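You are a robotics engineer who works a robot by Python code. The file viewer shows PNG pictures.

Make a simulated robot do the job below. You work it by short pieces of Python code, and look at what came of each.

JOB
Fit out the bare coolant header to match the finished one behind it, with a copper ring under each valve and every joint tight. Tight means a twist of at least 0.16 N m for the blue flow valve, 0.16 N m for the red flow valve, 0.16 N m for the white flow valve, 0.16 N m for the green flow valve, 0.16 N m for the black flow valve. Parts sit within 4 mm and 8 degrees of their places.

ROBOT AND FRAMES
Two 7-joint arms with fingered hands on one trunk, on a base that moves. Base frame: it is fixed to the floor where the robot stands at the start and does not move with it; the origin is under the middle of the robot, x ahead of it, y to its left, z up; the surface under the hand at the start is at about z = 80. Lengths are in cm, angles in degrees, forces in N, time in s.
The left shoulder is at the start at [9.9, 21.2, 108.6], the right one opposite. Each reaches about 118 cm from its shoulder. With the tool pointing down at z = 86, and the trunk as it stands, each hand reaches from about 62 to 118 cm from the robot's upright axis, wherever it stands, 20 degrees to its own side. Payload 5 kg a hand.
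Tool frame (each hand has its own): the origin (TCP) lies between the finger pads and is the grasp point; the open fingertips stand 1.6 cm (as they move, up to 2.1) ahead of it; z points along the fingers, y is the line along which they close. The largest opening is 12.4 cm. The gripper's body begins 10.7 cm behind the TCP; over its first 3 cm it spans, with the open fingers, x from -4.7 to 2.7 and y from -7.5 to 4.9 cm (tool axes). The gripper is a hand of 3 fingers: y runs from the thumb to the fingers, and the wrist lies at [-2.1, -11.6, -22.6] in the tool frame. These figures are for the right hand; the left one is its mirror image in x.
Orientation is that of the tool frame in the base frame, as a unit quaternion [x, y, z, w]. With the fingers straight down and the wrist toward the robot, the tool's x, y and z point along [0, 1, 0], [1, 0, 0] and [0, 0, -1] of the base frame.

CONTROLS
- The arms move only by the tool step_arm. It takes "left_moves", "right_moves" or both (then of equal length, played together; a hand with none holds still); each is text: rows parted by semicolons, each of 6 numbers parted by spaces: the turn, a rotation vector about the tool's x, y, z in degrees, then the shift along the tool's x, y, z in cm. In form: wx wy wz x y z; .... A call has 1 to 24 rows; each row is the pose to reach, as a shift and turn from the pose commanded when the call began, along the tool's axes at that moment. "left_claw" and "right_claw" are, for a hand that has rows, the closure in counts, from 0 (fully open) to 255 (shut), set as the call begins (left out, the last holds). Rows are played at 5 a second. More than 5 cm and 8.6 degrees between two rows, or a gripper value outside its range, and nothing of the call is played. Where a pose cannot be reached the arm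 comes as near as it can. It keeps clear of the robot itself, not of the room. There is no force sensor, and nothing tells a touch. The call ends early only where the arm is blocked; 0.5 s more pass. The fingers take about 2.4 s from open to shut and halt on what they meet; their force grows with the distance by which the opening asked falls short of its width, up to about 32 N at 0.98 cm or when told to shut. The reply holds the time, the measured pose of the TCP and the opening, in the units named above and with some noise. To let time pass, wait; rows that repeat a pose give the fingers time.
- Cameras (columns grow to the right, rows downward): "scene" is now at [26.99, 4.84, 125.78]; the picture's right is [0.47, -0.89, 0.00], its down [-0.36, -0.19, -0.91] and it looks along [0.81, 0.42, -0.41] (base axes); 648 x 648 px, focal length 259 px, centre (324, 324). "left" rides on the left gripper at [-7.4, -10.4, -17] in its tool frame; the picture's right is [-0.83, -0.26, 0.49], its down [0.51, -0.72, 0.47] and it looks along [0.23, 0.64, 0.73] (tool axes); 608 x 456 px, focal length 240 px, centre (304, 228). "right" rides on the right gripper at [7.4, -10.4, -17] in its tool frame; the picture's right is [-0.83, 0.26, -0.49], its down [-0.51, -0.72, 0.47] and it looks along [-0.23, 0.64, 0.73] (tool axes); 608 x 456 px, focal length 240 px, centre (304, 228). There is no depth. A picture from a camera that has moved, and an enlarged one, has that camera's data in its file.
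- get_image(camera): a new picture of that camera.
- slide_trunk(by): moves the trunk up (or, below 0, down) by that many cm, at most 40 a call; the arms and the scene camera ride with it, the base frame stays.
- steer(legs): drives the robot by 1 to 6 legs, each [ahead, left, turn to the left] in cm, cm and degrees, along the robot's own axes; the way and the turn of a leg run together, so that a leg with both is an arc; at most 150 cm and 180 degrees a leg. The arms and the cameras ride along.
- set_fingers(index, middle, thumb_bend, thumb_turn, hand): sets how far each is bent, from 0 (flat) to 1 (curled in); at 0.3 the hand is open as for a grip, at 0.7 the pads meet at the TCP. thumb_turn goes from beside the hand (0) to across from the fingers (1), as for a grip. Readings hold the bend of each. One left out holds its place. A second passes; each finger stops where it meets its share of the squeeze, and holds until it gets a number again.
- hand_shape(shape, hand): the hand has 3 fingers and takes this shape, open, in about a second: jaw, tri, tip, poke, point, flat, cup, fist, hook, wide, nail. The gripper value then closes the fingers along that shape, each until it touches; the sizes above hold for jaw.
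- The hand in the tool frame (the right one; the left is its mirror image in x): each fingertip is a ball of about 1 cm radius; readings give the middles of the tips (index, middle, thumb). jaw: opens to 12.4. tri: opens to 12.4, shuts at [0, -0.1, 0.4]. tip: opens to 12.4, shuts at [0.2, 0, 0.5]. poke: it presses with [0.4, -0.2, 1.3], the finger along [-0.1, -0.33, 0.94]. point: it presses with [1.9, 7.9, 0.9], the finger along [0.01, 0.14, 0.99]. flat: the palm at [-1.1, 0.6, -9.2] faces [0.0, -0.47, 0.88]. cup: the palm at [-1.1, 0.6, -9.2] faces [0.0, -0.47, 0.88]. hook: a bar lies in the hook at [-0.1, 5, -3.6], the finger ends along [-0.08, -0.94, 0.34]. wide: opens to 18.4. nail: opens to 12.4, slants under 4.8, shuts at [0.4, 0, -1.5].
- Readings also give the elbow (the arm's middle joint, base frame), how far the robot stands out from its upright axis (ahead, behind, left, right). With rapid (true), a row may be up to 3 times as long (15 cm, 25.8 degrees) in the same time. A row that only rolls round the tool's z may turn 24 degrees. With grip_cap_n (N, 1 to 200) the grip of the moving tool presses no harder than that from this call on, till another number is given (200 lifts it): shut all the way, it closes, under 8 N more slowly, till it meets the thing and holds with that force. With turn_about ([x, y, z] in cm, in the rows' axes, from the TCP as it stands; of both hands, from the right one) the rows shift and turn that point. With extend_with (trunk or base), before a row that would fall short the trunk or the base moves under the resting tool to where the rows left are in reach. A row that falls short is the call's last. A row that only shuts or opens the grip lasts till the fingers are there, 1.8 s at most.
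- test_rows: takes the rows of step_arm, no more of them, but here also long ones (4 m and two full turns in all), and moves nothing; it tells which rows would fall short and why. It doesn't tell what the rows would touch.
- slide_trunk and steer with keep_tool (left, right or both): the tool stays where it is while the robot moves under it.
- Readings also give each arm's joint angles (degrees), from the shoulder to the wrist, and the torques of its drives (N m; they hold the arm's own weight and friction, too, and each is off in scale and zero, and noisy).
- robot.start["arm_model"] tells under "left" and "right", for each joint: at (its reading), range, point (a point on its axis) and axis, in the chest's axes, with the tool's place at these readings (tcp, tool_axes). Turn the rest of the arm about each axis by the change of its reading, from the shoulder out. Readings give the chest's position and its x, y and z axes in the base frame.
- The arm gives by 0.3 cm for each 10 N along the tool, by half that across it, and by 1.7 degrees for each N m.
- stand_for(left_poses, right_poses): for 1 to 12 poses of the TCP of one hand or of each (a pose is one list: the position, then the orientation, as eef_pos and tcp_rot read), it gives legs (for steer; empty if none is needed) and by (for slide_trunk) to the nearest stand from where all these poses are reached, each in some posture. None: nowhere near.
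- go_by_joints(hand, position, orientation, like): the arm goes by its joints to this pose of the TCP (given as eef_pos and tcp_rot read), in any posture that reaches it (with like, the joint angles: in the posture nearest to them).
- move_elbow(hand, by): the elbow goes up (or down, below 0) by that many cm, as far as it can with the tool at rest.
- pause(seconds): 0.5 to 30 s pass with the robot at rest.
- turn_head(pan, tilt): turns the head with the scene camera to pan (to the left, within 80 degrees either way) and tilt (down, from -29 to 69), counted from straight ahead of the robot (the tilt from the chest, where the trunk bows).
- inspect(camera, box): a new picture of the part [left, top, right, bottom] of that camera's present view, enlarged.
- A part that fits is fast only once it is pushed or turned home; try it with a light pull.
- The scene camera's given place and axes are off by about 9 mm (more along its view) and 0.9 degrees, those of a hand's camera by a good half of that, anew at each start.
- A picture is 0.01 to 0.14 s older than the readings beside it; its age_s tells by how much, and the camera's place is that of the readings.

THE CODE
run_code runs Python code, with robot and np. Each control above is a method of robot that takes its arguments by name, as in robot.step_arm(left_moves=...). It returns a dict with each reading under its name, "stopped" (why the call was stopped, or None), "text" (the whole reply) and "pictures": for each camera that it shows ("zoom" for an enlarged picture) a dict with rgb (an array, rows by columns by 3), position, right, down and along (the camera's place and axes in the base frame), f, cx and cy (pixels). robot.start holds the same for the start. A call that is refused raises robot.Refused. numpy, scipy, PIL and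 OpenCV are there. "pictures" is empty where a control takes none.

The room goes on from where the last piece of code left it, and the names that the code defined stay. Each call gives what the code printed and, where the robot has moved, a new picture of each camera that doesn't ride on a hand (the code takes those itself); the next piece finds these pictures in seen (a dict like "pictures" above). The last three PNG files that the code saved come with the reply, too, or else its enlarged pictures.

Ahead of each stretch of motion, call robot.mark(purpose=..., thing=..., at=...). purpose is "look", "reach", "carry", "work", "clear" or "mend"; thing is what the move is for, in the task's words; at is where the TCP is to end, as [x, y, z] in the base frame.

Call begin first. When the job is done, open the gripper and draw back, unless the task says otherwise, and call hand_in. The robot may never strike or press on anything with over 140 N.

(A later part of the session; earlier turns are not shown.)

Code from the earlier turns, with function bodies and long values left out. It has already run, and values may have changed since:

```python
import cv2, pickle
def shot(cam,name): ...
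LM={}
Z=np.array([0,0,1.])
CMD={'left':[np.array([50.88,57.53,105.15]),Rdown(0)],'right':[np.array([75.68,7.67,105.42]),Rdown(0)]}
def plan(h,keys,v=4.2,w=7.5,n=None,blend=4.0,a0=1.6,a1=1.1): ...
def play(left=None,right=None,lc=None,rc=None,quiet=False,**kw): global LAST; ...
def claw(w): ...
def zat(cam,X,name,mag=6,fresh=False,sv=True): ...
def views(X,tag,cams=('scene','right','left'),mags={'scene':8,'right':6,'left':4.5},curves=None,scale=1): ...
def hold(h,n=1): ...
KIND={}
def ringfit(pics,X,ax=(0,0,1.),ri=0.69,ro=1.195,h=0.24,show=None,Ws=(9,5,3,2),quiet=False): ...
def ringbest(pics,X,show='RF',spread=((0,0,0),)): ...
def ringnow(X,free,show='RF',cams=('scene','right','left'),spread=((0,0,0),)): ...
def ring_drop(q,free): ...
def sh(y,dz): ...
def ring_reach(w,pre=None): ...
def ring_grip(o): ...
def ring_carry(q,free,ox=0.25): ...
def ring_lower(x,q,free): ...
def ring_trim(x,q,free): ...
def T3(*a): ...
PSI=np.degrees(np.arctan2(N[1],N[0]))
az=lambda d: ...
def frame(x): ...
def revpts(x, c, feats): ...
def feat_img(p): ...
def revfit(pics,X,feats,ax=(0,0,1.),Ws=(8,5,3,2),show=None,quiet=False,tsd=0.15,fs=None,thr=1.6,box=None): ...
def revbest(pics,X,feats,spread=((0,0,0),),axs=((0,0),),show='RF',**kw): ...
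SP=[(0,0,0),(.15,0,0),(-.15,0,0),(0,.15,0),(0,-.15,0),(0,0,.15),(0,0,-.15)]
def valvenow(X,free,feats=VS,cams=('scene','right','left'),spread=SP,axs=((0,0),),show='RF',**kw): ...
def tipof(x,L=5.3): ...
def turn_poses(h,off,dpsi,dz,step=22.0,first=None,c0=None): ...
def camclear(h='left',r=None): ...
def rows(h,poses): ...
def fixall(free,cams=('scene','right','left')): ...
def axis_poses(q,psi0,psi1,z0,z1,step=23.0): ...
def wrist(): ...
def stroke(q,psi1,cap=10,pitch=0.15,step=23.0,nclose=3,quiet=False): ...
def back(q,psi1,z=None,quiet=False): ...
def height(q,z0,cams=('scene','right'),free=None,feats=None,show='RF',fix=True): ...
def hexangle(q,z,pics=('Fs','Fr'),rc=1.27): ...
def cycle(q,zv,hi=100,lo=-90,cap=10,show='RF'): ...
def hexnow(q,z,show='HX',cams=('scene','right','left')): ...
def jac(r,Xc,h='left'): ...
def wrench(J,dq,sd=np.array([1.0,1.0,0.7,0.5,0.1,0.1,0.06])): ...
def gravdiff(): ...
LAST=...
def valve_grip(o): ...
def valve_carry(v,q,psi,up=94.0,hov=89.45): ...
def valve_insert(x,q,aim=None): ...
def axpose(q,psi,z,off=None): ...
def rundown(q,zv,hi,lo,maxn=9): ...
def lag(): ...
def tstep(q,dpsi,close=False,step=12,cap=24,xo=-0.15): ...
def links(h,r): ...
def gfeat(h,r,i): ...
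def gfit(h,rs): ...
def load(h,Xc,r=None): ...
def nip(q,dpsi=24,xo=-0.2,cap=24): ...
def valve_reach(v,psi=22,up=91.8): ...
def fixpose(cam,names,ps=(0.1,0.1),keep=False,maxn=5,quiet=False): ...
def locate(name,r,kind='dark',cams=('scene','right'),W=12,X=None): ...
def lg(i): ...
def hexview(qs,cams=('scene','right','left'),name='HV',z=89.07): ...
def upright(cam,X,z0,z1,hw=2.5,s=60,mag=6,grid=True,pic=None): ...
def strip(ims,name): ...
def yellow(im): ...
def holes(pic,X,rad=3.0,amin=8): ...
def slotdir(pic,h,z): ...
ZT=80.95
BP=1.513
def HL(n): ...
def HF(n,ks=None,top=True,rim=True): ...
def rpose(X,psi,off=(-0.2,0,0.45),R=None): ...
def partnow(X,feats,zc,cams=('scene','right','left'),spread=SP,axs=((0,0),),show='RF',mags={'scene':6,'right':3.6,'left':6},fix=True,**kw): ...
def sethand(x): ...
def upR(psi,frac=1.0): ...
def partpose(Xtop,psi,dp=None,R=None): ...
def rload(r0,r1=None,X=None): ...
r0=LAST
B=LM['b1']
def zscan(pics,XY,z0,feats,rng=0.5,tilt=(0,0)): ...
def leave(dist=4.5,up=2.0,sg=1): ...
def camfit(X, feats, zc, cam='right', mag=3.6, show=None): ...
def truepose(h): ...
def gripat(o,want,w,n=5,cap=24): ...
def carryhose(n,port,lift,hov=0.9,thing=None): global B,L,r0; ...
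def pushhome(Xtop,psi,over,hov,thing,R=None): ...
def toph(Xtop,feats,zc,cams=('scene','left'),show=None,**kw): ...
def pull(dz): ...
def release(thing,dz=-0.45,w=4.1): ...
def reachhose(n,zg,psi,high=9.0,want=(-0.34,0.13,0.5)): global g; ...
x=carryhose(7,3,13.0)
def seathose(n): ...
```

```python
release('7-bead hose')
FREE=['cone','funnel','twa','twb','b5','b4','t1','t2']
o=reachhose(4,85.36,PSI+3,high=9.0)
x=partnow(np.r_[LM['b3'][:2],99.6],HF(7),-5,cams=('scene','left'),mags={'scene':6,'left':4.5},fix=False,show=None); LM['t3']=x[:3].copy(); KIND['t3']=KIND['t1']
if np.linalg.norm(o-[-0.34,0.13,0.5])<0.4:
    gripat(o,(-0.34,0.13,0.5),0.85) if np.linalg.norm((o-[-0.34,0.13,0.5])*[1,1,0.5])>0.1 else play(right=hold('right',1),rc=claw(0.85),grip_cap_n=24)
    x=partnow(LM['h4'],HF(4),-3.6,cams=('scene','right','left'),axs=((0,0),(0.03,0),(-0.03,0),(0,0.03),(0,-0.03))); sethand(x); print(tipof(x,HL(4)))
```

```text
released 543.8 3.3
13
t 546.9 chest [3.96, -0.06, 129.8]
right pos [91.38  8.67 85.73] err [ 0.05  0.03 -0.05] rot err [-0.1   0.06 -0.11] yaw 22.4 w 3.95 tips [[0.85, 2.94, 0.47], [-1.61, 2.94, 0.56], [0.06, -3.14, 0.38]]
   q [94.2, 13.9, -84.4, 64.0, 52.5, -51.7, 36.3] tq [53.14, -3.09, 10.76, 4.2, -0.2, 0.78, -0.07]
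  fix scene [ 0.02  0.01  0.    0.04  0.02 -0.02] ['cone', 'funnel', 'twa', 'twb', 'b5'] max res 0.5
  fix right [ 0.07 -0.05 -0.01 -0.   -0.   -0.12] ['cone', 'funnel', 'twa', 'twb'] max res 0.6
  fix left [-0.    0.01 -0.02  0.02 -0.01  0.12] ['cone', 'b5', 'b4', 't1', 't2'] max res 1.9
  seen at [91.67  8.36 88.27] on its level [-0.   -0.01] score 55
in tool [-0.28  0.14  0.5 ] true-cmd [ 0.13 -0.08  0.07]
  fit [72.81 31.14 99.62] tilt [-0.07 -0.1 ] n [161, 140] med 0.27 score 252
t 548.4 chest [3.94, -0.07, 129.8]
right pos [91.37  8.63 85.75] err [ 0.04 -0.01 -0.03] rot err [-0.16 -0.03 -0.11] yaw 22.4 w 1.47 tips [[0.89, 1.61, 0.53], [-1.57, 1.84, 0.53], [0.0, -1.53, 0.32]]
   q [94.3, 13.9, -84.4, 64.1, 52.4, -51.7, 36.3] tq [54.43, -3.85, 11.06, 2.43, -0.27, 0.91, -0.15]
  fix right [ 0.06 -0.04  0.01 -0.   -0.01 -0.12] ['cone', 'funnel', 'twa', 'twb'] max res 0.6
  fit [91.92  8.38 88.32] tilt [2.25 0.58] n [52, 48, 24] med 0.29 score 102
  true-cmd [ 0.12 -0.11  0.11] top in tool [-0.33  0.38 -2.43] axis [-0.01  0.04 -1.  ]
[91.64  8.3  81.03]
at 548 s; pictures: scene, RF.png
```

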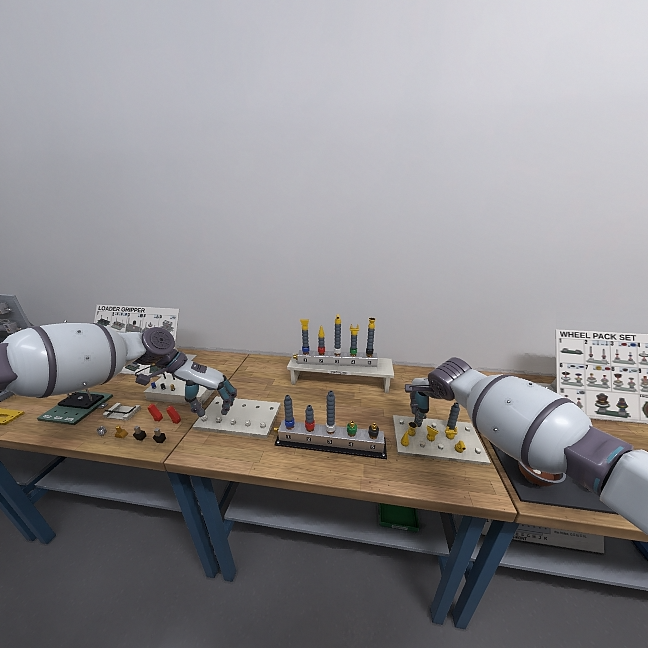

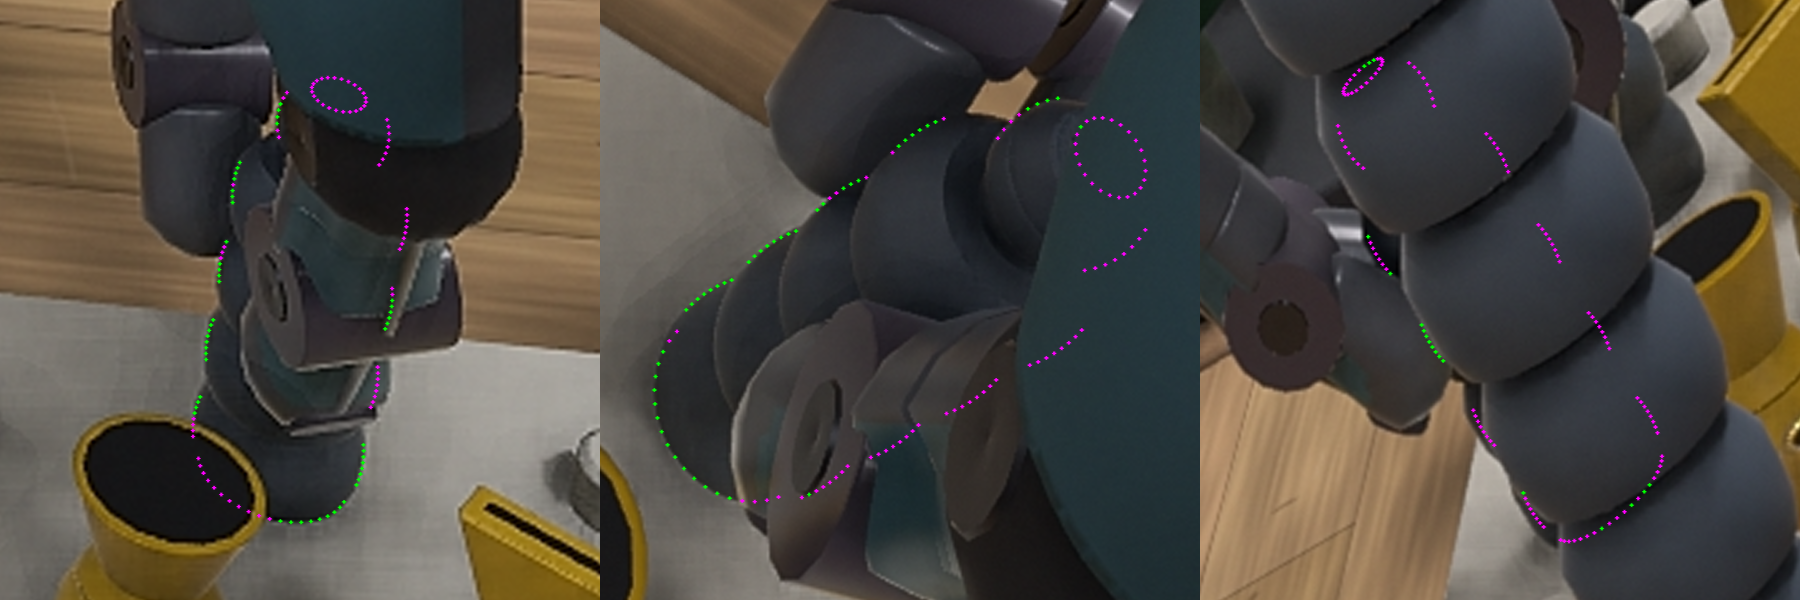

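```python
FREE=['b5','t1','t2','t3','cone','funnel','twa','twb']
x=carryhose(4,4,11.0)
```

```text
12
t 551.3 chest [3.99, 0.03, 129.77]
right pos [74.55 25.21 94.79] err [ 0.04 -0.14  0.05] rot err [ 0.25 -0.11  0.25] yaw 19.8 w 1.35 tips [[0.89, 1.61, 0.53], [-1.57, 1.84, 0.53], [0.0, -1.53, 0.32]]
   q [98.0, 7.3, -87.0, 87.6, 40.1, -72.3, 65.6] tq [47.3, -5.08, 12.46, 3.45, -0.65, 0.56, -0.17]
  fix right [ 0.08  0.06  0.05  0.08  0.18 -0.04] ['t1', 't2', 't3', 'cone', 'funnel'] max res 1.4
  fit [74.98 25.06 97.24] tilt [-0.39 -0.26] n [59, 49, 54] med 0.41 score 122
  true-cmd [ 0.11 -0.09  0.1 ] top in tool [-0.32  0.37 -2.39] axis [-0.01  0.03 -1.  ]
bottom [75.03 25.09 89.95] ball [74.97 25.11 89.09]
at 551 s; pictures: scene, RF.png
```

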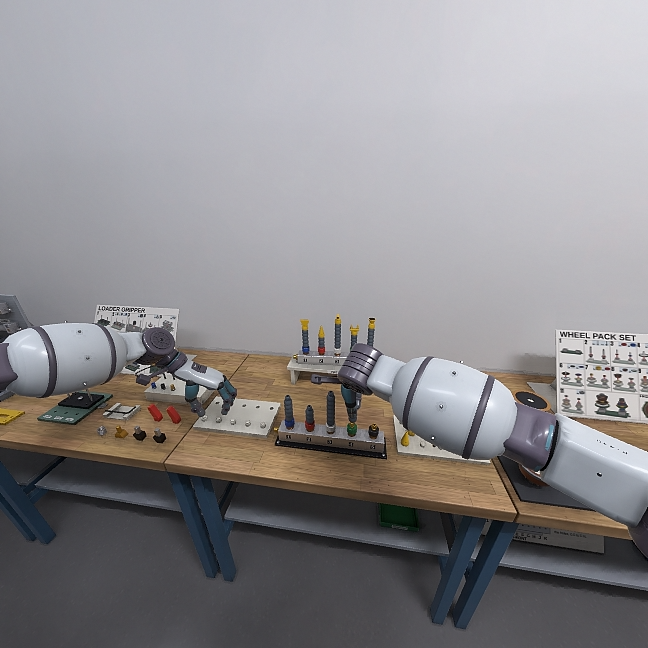

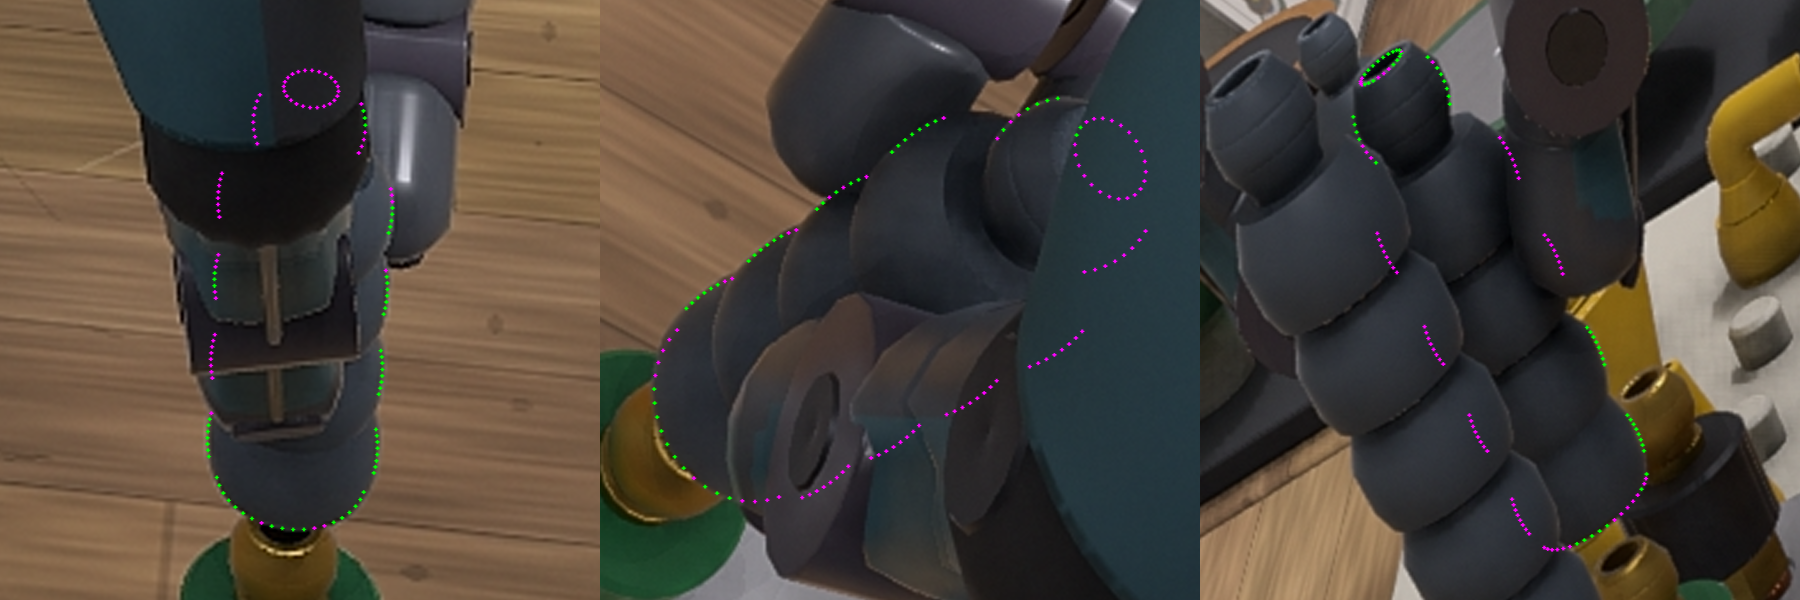

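```python
print(seathose(4))
```

```text
t 552.8 chest [3.92, -0.05, 129.69]
right pos [74.46 25.38 92.51] err [-0.02 -0.    0.63] rot err [ 0.28 -0.27  0.09] yaw 19.6 w 1.4 tips [[0.89, 1.61, 0.53], [-1.57, 1.84, 0.53], [0.0, -1.53, 0.32]]
   q [96.9, 6.9, -88.2, 86.3, 39.3, -70.8, 66.0] tq [38.79, -4.39, 9.22, 2.22, -0.06, 0.11, -0.2]
load [ 0.98  0.88 -8.94 -0.01 -0.02 -0.08]
  fix right [ 0.09  0.03  0.19  0.08  0.15 -0.01] ['t1', 't2', 't3', 'cone', 'funnel'] max res 1.6
  fit [74.96 25.08 95.05] tilt [ 0.34 -0.42] n [57, 40, 60] med 0.44 score 113
top 95.05 want 95.08
t 553.5 chest [4.04, 0.05, 129.69]
right pos [74.53 25.37 92.51] err [ 0.05 -0.01 -0.47] rot err [-0.09 -0.01  0.25] yaw 19.8 w 1.39 tips [[0.94, 1.63, 0.51], [-1.57, 1.84, 0.53], [0.0, -1.53, 0.32]]
   q [97.1, 6.9, -87.9, 86.6, 39.6, -71.4, 65.8] tq [52.48, -6.8, 16.03, 3.89, -0.91, 1.06, 0.14]
load [-0.75  0.89  6.29  0.01  0.04 -0.24]
  fix right [ 0.12  0.01  0.14 -0.02  0.12 -0.02] ['t1', 't2', 't3', 'cone', 'funnel'] max res 1.6
  fit [74.97 25.09 95.09] tilt [ 0.52 -0.33] n [58, 46, 59] med 0.40 score 120
top 95.09 want 95.08
True
at 554 s; pictures: scene, RF.png
```

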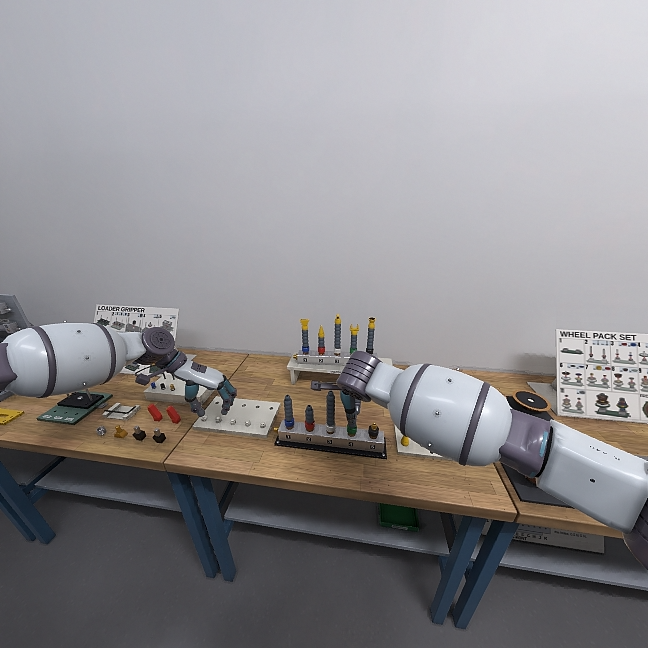

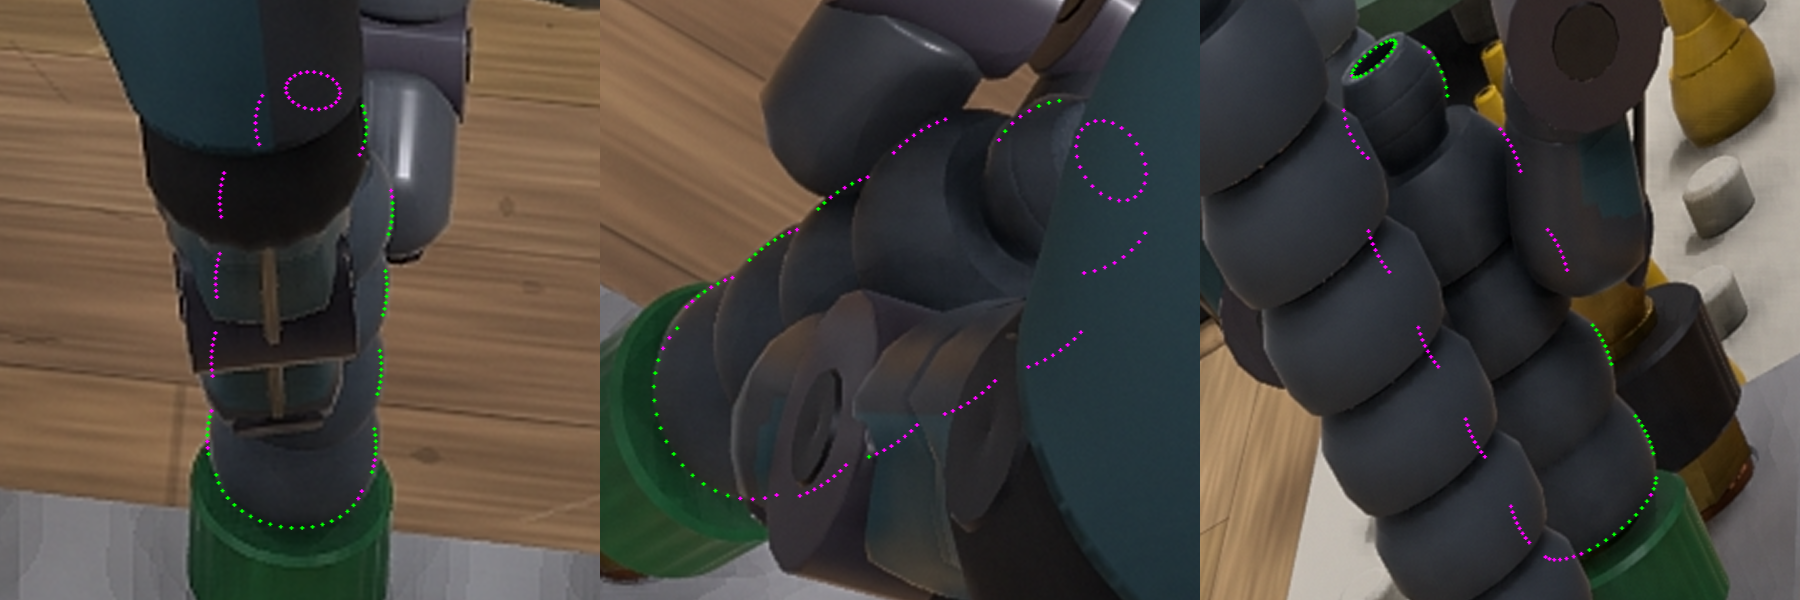

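```python
release('4-bead hose')
FREE=['cone','funnel','twa','twb','b5','t1','t2','t3']
o=reachhose(6,88.39,PSI,high=8.0)
x=partnow(np.r_[LM['b4'][:2],95.08],HF(4),-3.5,cams=('scene','left'),mags={'scene':6,'left':6},fix=False,show=None); LM['t4']=x[:3].copy(); KIND['t4']=KIND['t1']
W0=np.array([-0.34,0.15,0.5])
if np.linalg.norm(o-W0)<0.4:
    gripat(o,W0,0.85) if np.linalg.norm((o-W0)*[1,1,0.5])>0.1 else play(right=hold('right',1),rc=claw(0.85),grip_cap_n=24)
    x=partnow(LM['h6'],HF(6),-5,cams=('scene','right'),axs=((0,0),(0.03,0),(-0.03,0),(0,0.03),(0,-0.03))); sethand(x); print(tipof(x,HL(6)))
```

```text
released 554.6 2.98
13
t 557.7 chest [3.95, 0.05, 129.85]
right pos [94.87 -1.28 88.76] err [ 0.08 -0.12 -0.05] rot err [0.16 0.03 0.15] yaw 19.7 w 3.97 tips [[0.98, 3.0, 0.53], [-1.59, 2.97, 0.45], [0.01, -3.03, 0.42]]
   q [96.3, 20.3, -83.4, 63.3, 58.5, -50.7, 30.3] tq [55.05, -2.17, 9.98, 4.28, -0.07, 1.23, -0.01]
  fix scene [ 0.02  0.01 -0.    0.04  0.01 -0.01] ['cone', 'funnel', 'twa', 'twb', 'b5'] max res 0.5
  fix right [ 0.05  0.1   0.04  0.05 -0.02 -0.12] ['cone', 'funnel', 'twa', 'twb'] max res 0.5
  fix left [-0.06  0.06  0.01  0.07 -0.03  0.02] ['cone', 'b5', 't1', 't2', 't3'] max res 2.2
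  seen at [95.12 -1.44 91.29] on its level [-0.01  0.02] score 74
in tool [-0.21  0.11  0.49] true-cmd [ 0.17 -0.12  0.08]
  fit [74.96 25.11 95.1 ] tilt [ 0.24 -0.03] n [114, 71] med 0.26 score 155
t 559.2 chest [3.92, 0.06, 129.85]
right pos [94.89 -1.06 88.86] err [ 0.18 -0.01  0.04] rot err [ 0.19 -0.13  0.15] yaw 19.7 w 1.64 tips [[0.9, 1.53, 0.37], [-1.52, 1.73, 0.48], [-0.02, -1.76, 0.23]]
   q [96.3, 20.3, -83.4, 63.5, 58.3, -50.7, 30.6] tq [54.04, -0.42, 10.01, 3.62, -0.06, 1.05, 0.17]
  fix right [ 0.03  0.02  0.04  0.03 -0.01 -0.13] ['cone', 'funnel', 'twa', 'twb'] max res 0.5
  fit [95.08 -1.43 91.43] tilt [0.29 0.16] n [74, 71] med 0.22 score 122
  true-cmd [ 0.16 -0.09  0.12] top in tool [-0.34  0.11 -2.49] axis [ 0.    0.01 -1.  ]
[95.03 -1.46 81.11]
at 559 s; pictures: scene, RF.png
```

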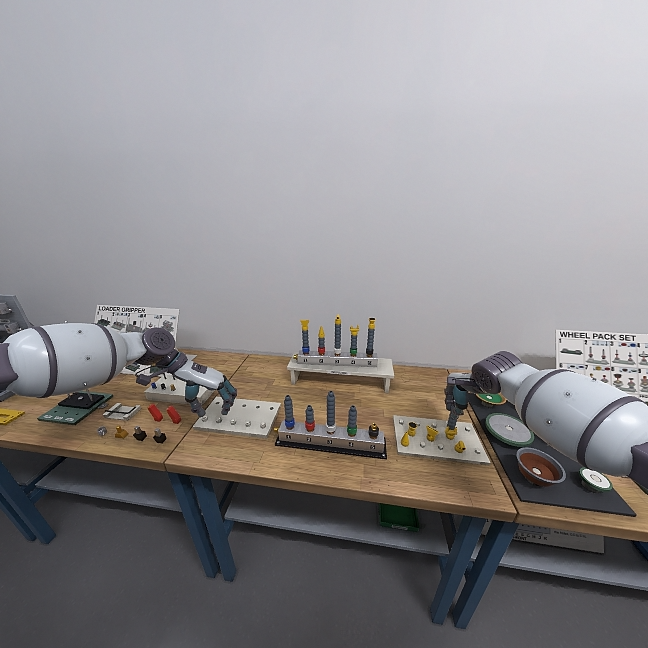

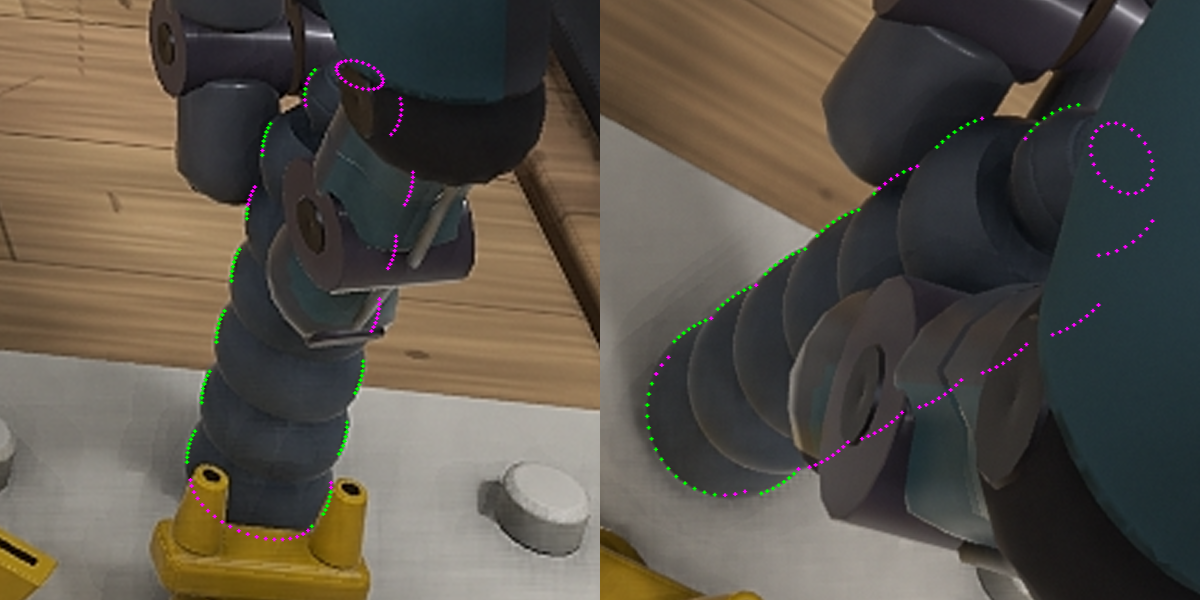

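```python
FREE=['t4','t3','cone','funnel','t2','t1','twa','twb']
x=carryhose(6,5,10.5)
```

```text
12
t 562.0 chest [4.0, -0.03, 129.68]
right pos [76.89 19.45 97.68] err [ 0.06  0.04 -0.05] rot err [-0.13  0.03 -0.01] yaw 19.5 w 1.61 tips [[0.9, 1.41, 0.38], [-1.64, 1.7, 0.51], [-0.02, -1.76, 0.23]]
   q [101.3, 13.1, -86.1, 89.5, 47.0, -71.4, 61.4] tq [48.64, -2.45, 11.7, 1.76, -0.63, 0.68, -0.04]
  fix right [ 0.09  0.04  0.12  0.11  0.15 -0.01] ['t4', 't3', 't2', 'twa', 'twb'] max res 0.5
  fit [ 77.24  19.05 100.18] tilt [ 1.26 -0.04] n [102, 72, 59] med 0.29 score 186
  true-cmd [ 0.08 -0.01  0.03] top in tool [-0.44  0.2  -2.43] axis [-0.    0.02 -1.  ]
bottom [77.02 19.05 89.87] ball [77.11 19.08 89.1 ]
at 562 s; pictures: scene, RF.png
```

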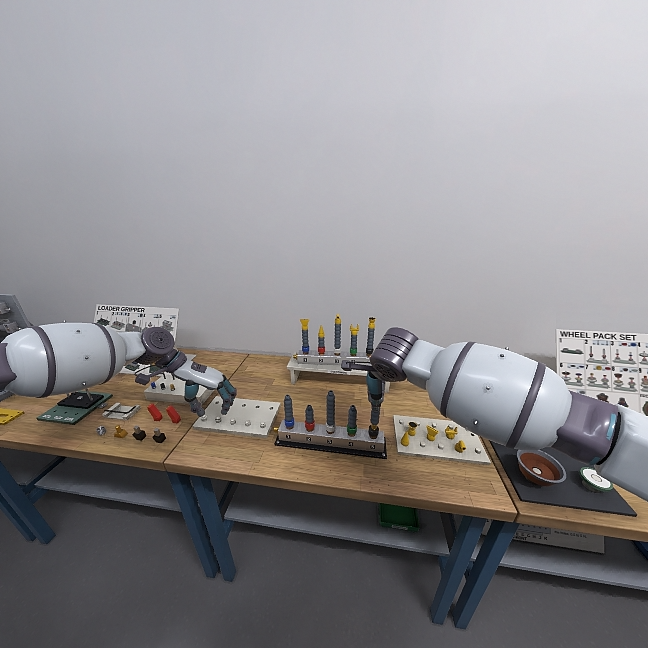

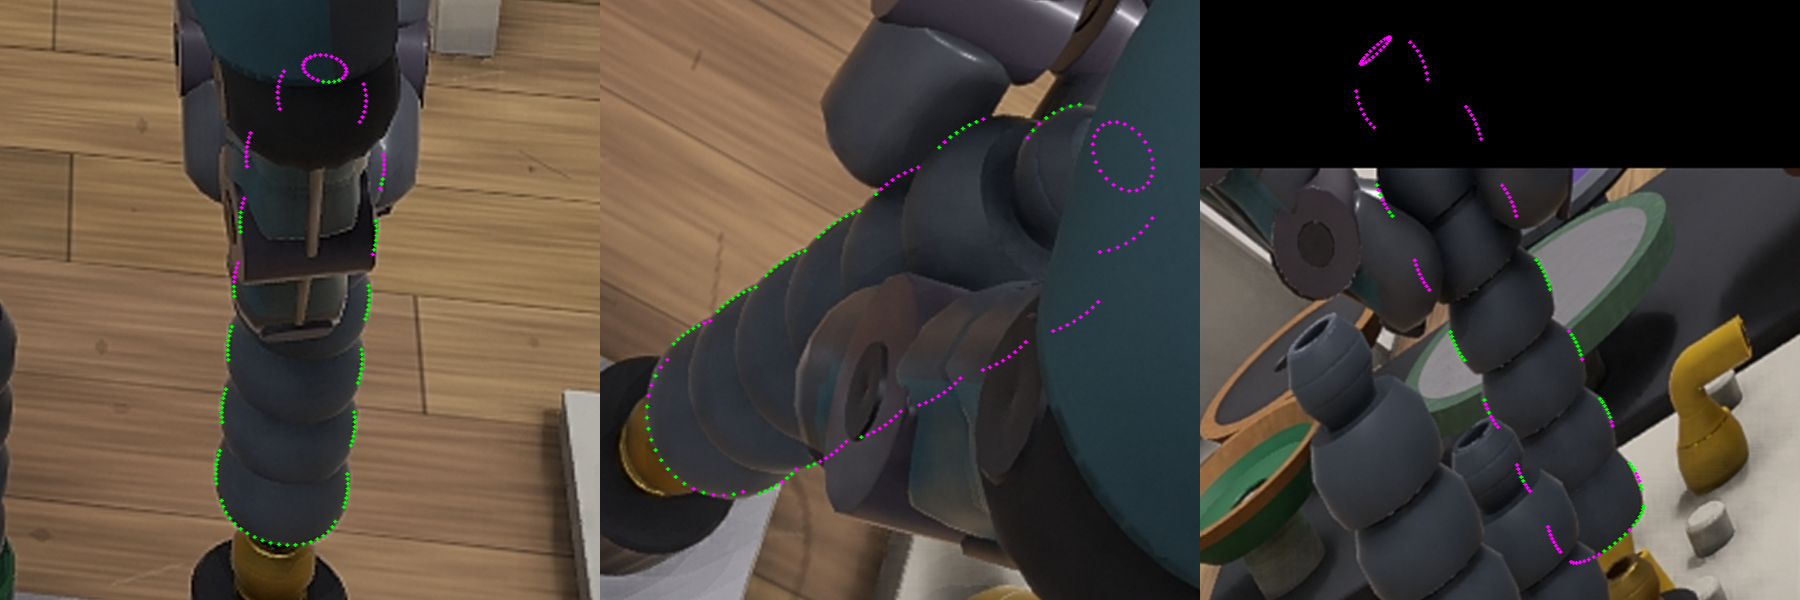

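```python
print(seathose(6))
```

```text
t 563.9 chest [3.94, -0.05, 129.55]
right pos [76.84 19.47 95.56] err [0.1  0.03 0.6 ] rot err [ 0.06 -0.22  0.09] yaw 19.6 w 1.66 tips [[0.76, 1.44, 0.4], [-1.59, 1.69, 0.43], [-0.11, -1.73, 0.23]]
   q [99.5, 13.1, -86.8, 89.6, 43.8, -70.1, 62.4] tq [41.99, -1.09, 8.87, 3.08, -0.09, -0.39, -0.25]
load [-2.61 -2.77 -4.41 -0.02 -0.06  0.  ]
  fix right [ 0.13 -0.03  0.16  0.    0.12 -0.05] ['t4', 't3', 't2', 'twa', 'twb'] max res 0.7
  fit [77.1  19.07 98.07] tilt [ 0.19 -0.  ] n [91, 75, 60] med 0.40 score 162
top 98.07 want 98.12
t 564.8 chest [4.05, 0.08, 129.61]
right pos [76.78 19.43 95.64] err [ 0.04 -0.01 -0.42] rot err [ 0.01  0.1  -0.01] yaw 19.5 w 1.52 tips [[0.9, 1.39, 0.37], [-1.58, 1.67, 0.49], [-0.04, -1.74, 0.37]]
   q [100.2, 13.3, -87.2, 89.9, 44.5, -70.2, 62.7] tq [57.13, -0.42, 14.89, 2.1, -1.61, 0.85, 0.04]
load [ 0.62 -1.97  8.62  0.01 -0.   -0.05]
  fix right [ 0.08 -0.02  0.04  0.    0.14 -0.02] ['t4', 't3', 't2', 'twa', 'twb'] max res 0.7
  fit [77.11 19.07 98.09] tilt [ 0.24 -0.07] n [94, 74, 52] med 0.38 score 161
top 98.09 want 98.12
True
at 565 s; pictures: scene, RF.png
```

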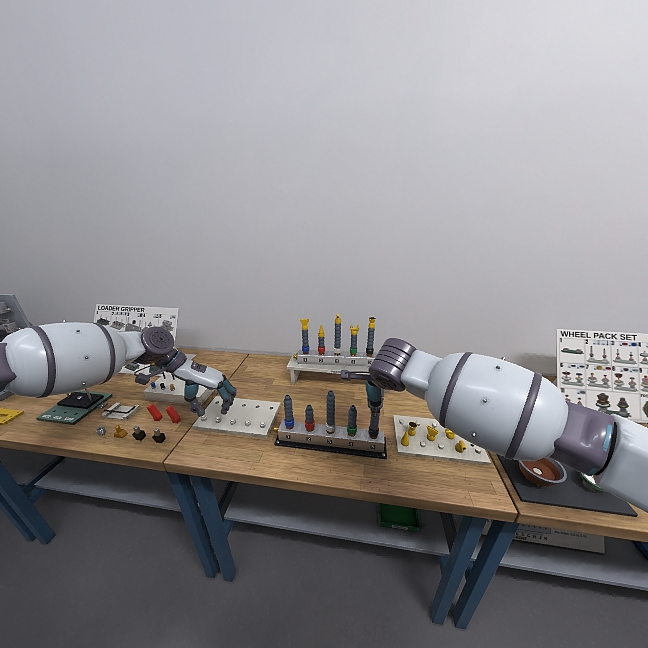

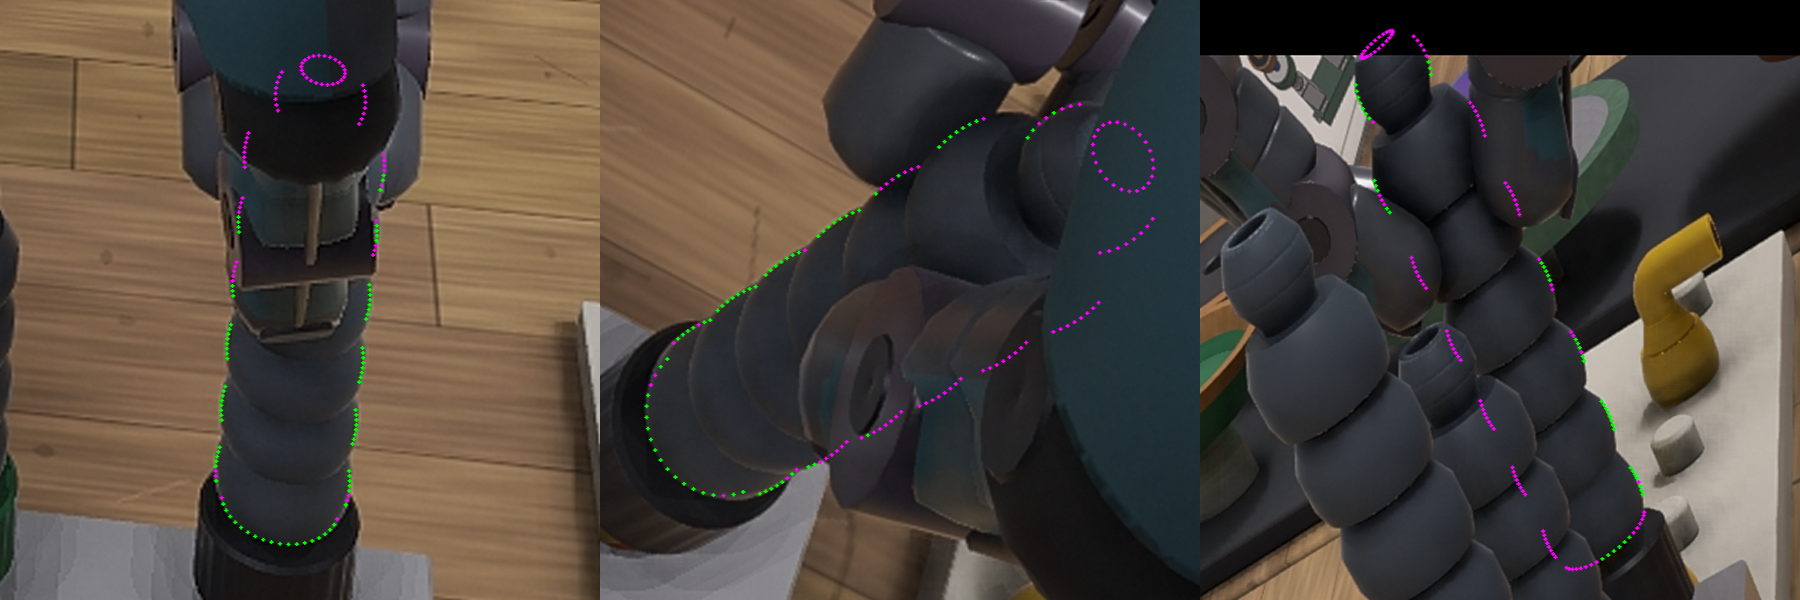

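```python
LM['t5']=np.array([77.11,19.07,98.11]); KIND['t5']=KIND['t1']
PP={i:np.array([100.08,48.86])+np.array([2.555,-5.908])*(i-2) for i in range(1,6)}; NB={1:5,2:3,3:7,4:4,5:6}
ims=[]
for i in range(1,6):
    zb=97.36+4.48+(NB[i]-3)*BP-1.3; dz=zb-ZT
    pic=zat('left',np.r_[PP[i],zb+2],'Ul',mag=6,sv=False); im=upright('left',np.r_[PP[i],0],zb-1,zb+5.2,hw=2.5,grid=False,pic=pic)
    for z in range(0,6):
        y=int((5.2-z)*60); cv2.line(im,(0,y),(14,y),(255,0,0),1); cv2.line(im,(146,y),(154,y),(255,0,0),1); cv2.putText(im,'%d'%z,(16,y+4),0,0.4,(255,0,0),1)
    ims.append(im)
strip(ims,'A')
shot('right','R')
```

```text
at 565 s; pictures: A.png, R.png
```

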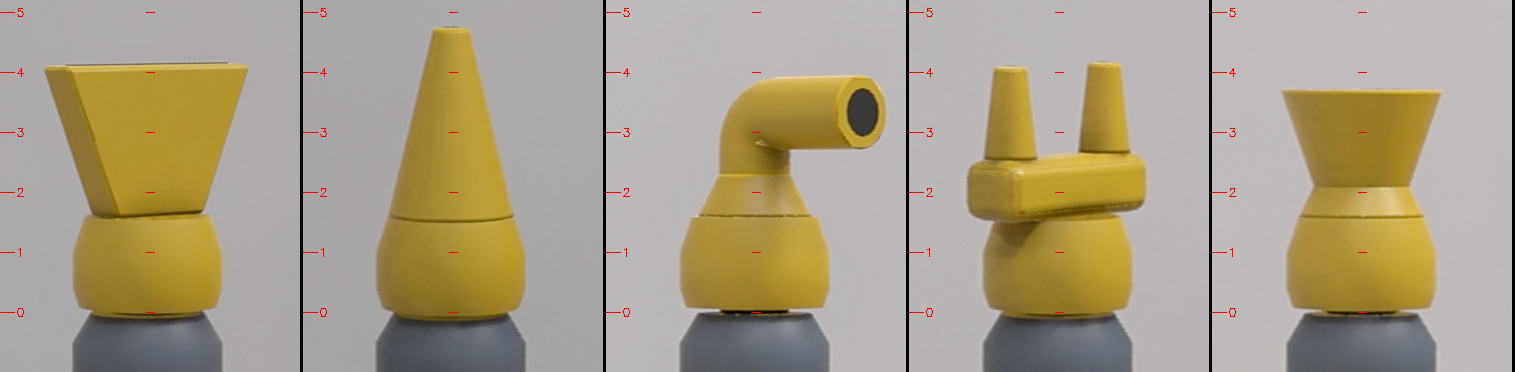

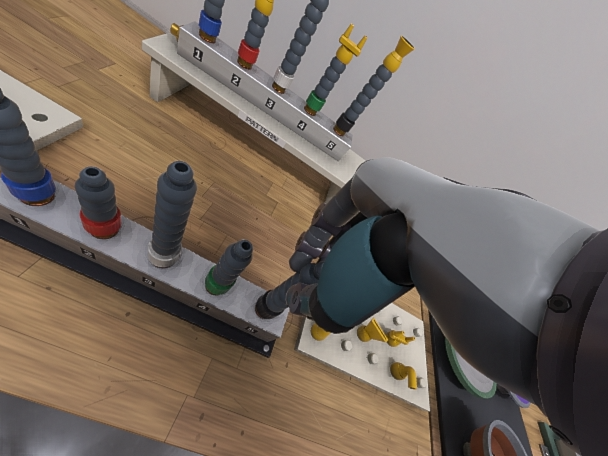

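```python
SOCK=[('side',1.24,0.3,1.24,0.9),('near',1.03,1.57),('near',1.21,0.15)]
NF={'funnel':SOCK+[('top',1.18,3.69),('top',1.32,3.68),('side',0.85,2.2,1.3,3.6)],
    'cone':SOCK+[('top',0.14,4.68,12),('side',0.98,1.75,0.33,4.6)]}
NP={'funnel':np.r_[LM['funnel'][:2],ZT],'cone':np.r_[LM['cone'][:2],ZT],'fan':np.r_[LM['fan'][:2],ZT],'twin':np.r_[(LM['twa']+LM['twb'])[:2]/2,ZT]}
WN=np.array([-0.34,0.12,2.0])
def reachnoz(nm,psi,keys,want=WN,w=4.1,feats=None,zc=1.5):
    pg,Rg=rpose(NP[nm],psi,off=want)
    robot.mark(purpose='reach',thing=nm+' nozzle',at=pg.round(1).tolist())
    pl=plan('right',keys+[(pg+Z*7.5,Rg,3.0),(pg,Rg)]); print(len(pl)); 
    if len(pl)>24: play(right=pl[:12],rc=claw(w),quiet=True); pl=pl[12:]
    play(right=pl,rc=claw(w))
    fixall(FREE); Xa=camfit(NP[nm],feats or NF[nm],zc,mag=5,show='RF')
    pt,Rt=truepose('right'); o=Rt.T@(Xa-pt); print('in tool',o,'true-cmd',pt-CMD['right'][0]); return o
release('6-bead hose')
RB=np.array([0.12,-0.05,0.08])
FREE=['cone','twa','twb','t5','t4','t3','t2','t1']
o=reachnoz('funnel',27,[leave(4.5,0.5)])
x=partnow(LM['t5'],HF(6),-5,cams=('scene','left'),mags={'scene':6,'left':6},fix=False,show=None)
views(NP['funnel']+Z*1.5,'V',mags={'scene':8,'right':4,'left':8})
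```

```text
released 565.9 3.62
9
t 568.1 chest [3.98, -0.04, 129.83]
right pos [86.57  9.67 82.92] err [ 0.06 -0.06  0.05] rot err [ 0.1  -0.06 -0.09] yaw 26.9 w 3.83 tips [[0.92, 3.02, 0.55], [-1.62, 2.98, 0.51], [-0.04, -3.2, 0.34]]
   q [93.1, 16.8, -88.5, 71.7, 51.0, -49.3, 39.1] tq [51.09, -4.23, 10.06, 1.36, -0.19, 0.76, -0.02]
  fix scene [ 0.01  0.01  0.01  0.04  0.02 -0.02] ['cone', 'twa', 'twb', 't5', 't4'] max res 0.4
  fix right [ 0.03 -0.03  0.02  0.    0.01 -0.11] ['cone', 'twa', 'twb'] max res 0.7
  fix left [-0.05  0.02  0.02  0.07 -0.01  0.03] ['t4', 't3', 't2', 't1'] max res 2.0
  seen at [87.03  9.41 80.8 ] on its level [ 0.02 -0.01] score 73
in tool [-0.3   0.17  1.99] true-cmd [ 0.12 -0.11  0.07]
  fit [77.08 19.07 98.11] tilt [ 0.15 -0.05] n [147, 84] med 0.24 score 197
at 568 s; pictures: scene, RF.png, V.png
```

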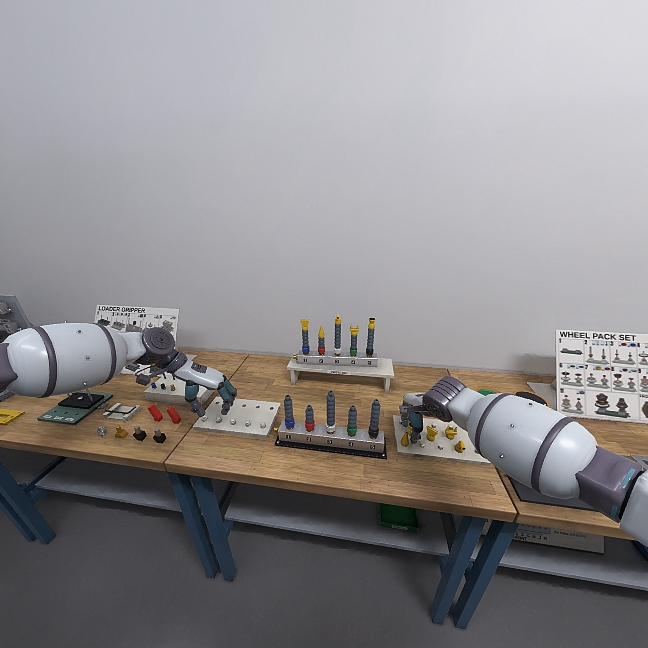

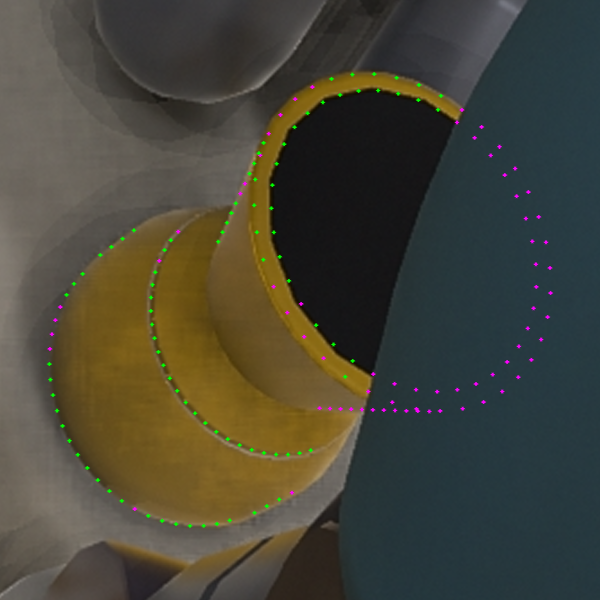

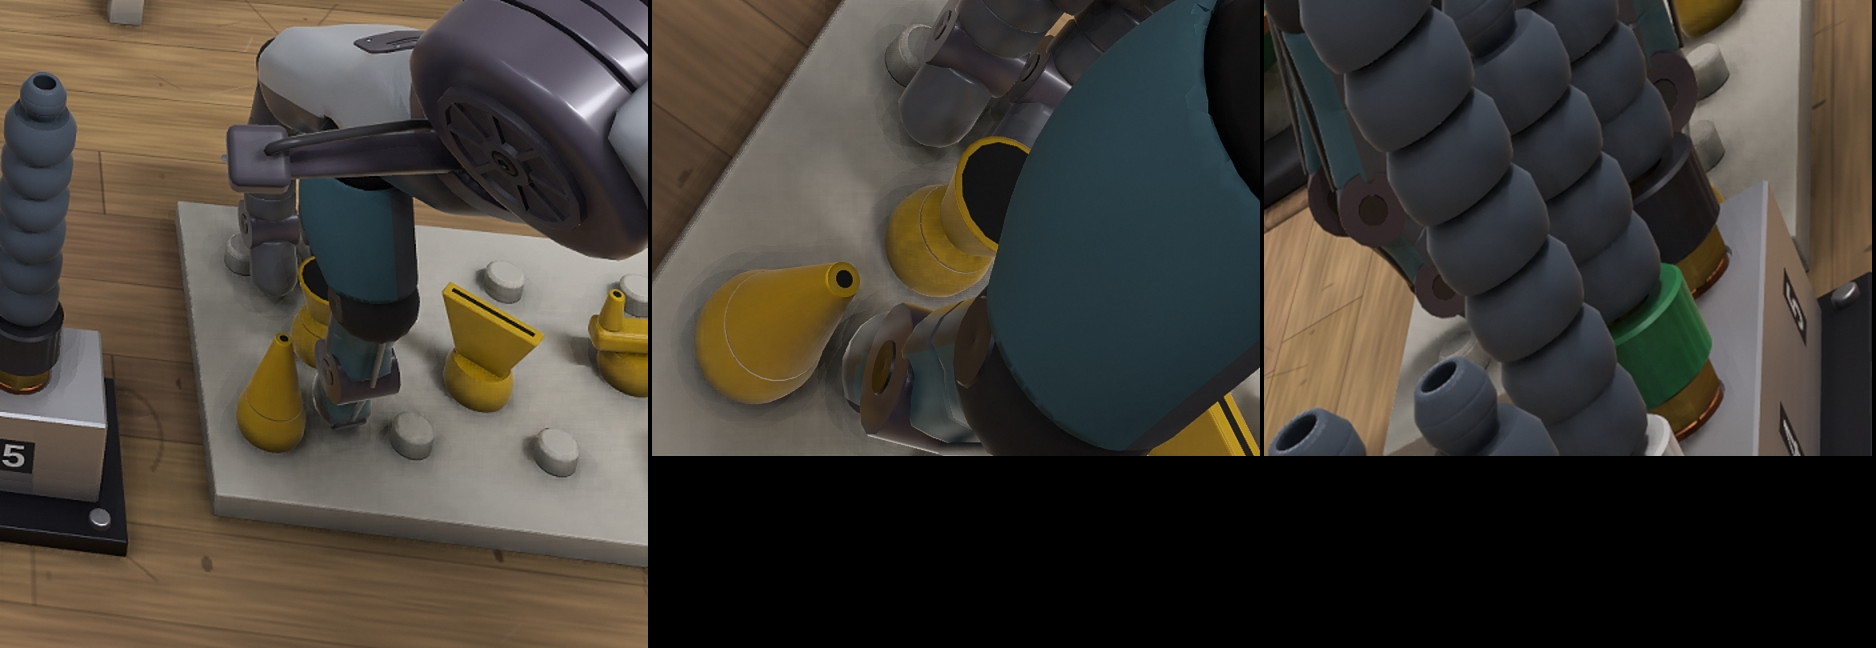

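```python
play(right=hold('right',1),rc=claw(0.85),grip_cap_n=10)
AXS=((0,0),(0.04,0),(-0.04,0),(0,0.04),(0,-0.04))
x=partnow(NP['funnel'],NF['funnel'],1.8,cams=('scene','right'),mags={'scene':6,'right':5},axs=AXS); sethand(x)
```

```text
t 569.5 chest [3.98, -0.02, 129.83]
right pos [86.56  9.69 82.92] err [ 0.05 -0.04  0.05] rot err [ 0.1  -0.06 -0.09] yaw 26.9 w 1.39 tips [[0.88, 1.69, 0.51], [-1.6, 1.81, 0.51], [0.01, -1.71, 0.41]]
   q [93.1, 16.8, -88.5, 71.8, 50.9, -49.3, 39.2] tq [48.32, -1.43, 11.14, 1.98, -0.31, 0.67, -0.03]
  fix right [ 0.03 -0.02  0.02  0.01  0.01 -0.11] ['cone', 'twa', 'twb'] max res 0.7
  fit [86.98  9.4  80.97] tilt [0.59 1.32] n [36, 66] med 0.37 score 78
  true-cmd [ 0.1  -0.07  0.07] top in tool [-0.39  0.2   1.98] axis [ 0.02  0.02 -1.  ]
at 569 s; pictures: scene, RF.png
```

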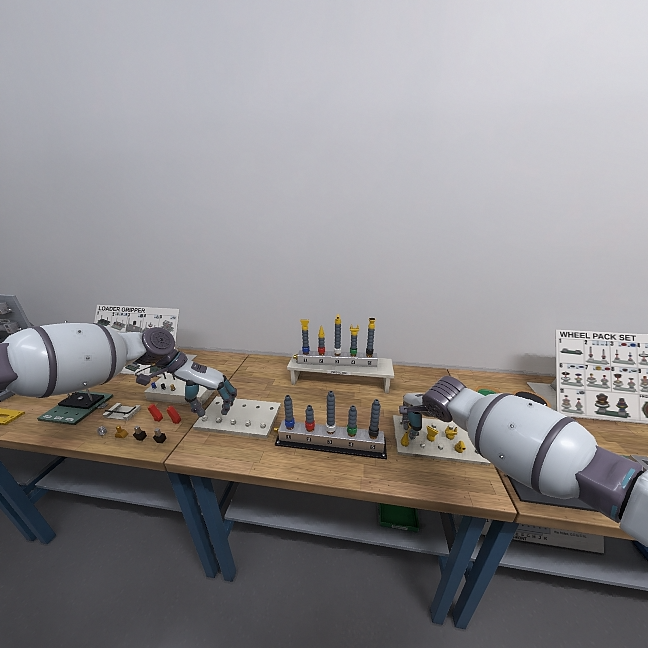

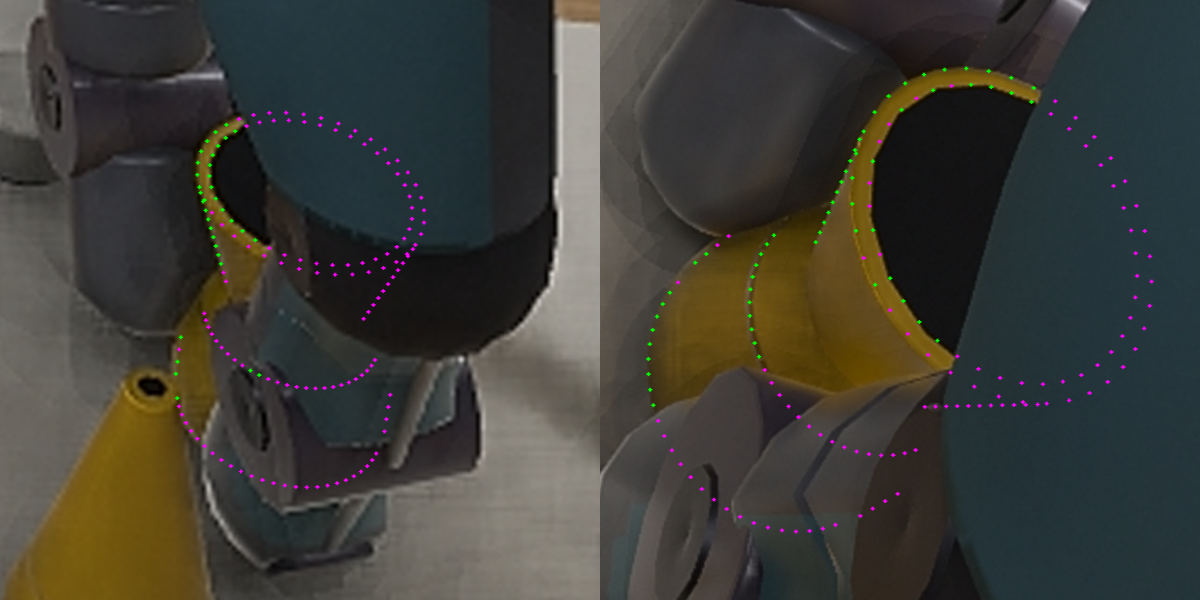

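```python
def carrynoz(nm,port,psi,keys,hov=0.9,feats=None,cams=('scene','right'),zc=1.8):
    global B,r0
    B=LM['t%d'%port]; Xh=B+Z*hov; ph,Rh=partpose(Xh,psi,dp=np.array([0.08,-0.04,0.08])); c,Rc=CMD['right']
    robot.mark(purpose='carry',thing=nm+' nozzle',at=(ph-Z*(hov+1.3)).round(1).tolist())
    pl=plan('right',keys(c,Rc,ph,Rh)+[(ph,Rh)]); print(len(pl))
    if len(pl)>24: play(right=pl[:12],quiet=True); pl=pl[12:]
    play(right=pl); r0=LAST
    x=partnow(Xh,feats or NF[nm],zc,cams=cams,mags={'scene':6,'right':5,'left':6},axs=AXS,spread=SP+[(0,0,-0.3)]); sethand(x); print('bottom',x[:3],'ball',B); return x
def arc(c,Rc,ph,Rh,lift=6,back=6.0,up=1.8):
    d=(c-ph)*[1,1,0]; d/=np.linalg.norm(d)
    return [(c+Z*lift,Rc,3.0),(ph+d*back+Z*up,Rh,2.5),(ph+Z*up,Rh,1.5)]
LM['t5']=np.array([77.10,19.07,98.11])
FREE=['t4','t3','cone','t2','t1','twa','twb']
x=carrynoz('funnel',5,48,arc)
```

```text
10
t 571.8 chest [4.01, -0.03, 129.81]
right pos [ 76.6   19.14 100.75] err [ 0.01 -0.03 -0.16] rot err [-0.19  0.17 -0.2 ] yaw 47.8 w 1.44 tips [[0.84, 1.61, 0.32], [-1.6, 1.81, 0.51], [-0.03, -1.8, 0.36]]
   q [103.2, 16.9, -84.5, 87.6, 65.7, -57.1, 26.9] tq [48.67, -2.42, 14.2, 1.81, -0.21, 0.92, -0.11]
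  fix right [ 0.09  0.07  0.16 -0.03  0.02 -0.08] ['t4', 't3', 'cone', 't2', 't1'] max res 0.9
  fit [77.06 19.15 99.04] tilt [ 1.11 -1.36] n [79, 62] med 0.42 score 102
  true-cmd [0.13 0.04 0.04] top in tool [-0.33  0.14  1.91] axis [-0.01  0.01 -1.  ]
bottom [77.06 19.15 99.04] ball [77.1  19.07 98.11]
at 572 s; pictures: scene, RF.png
```

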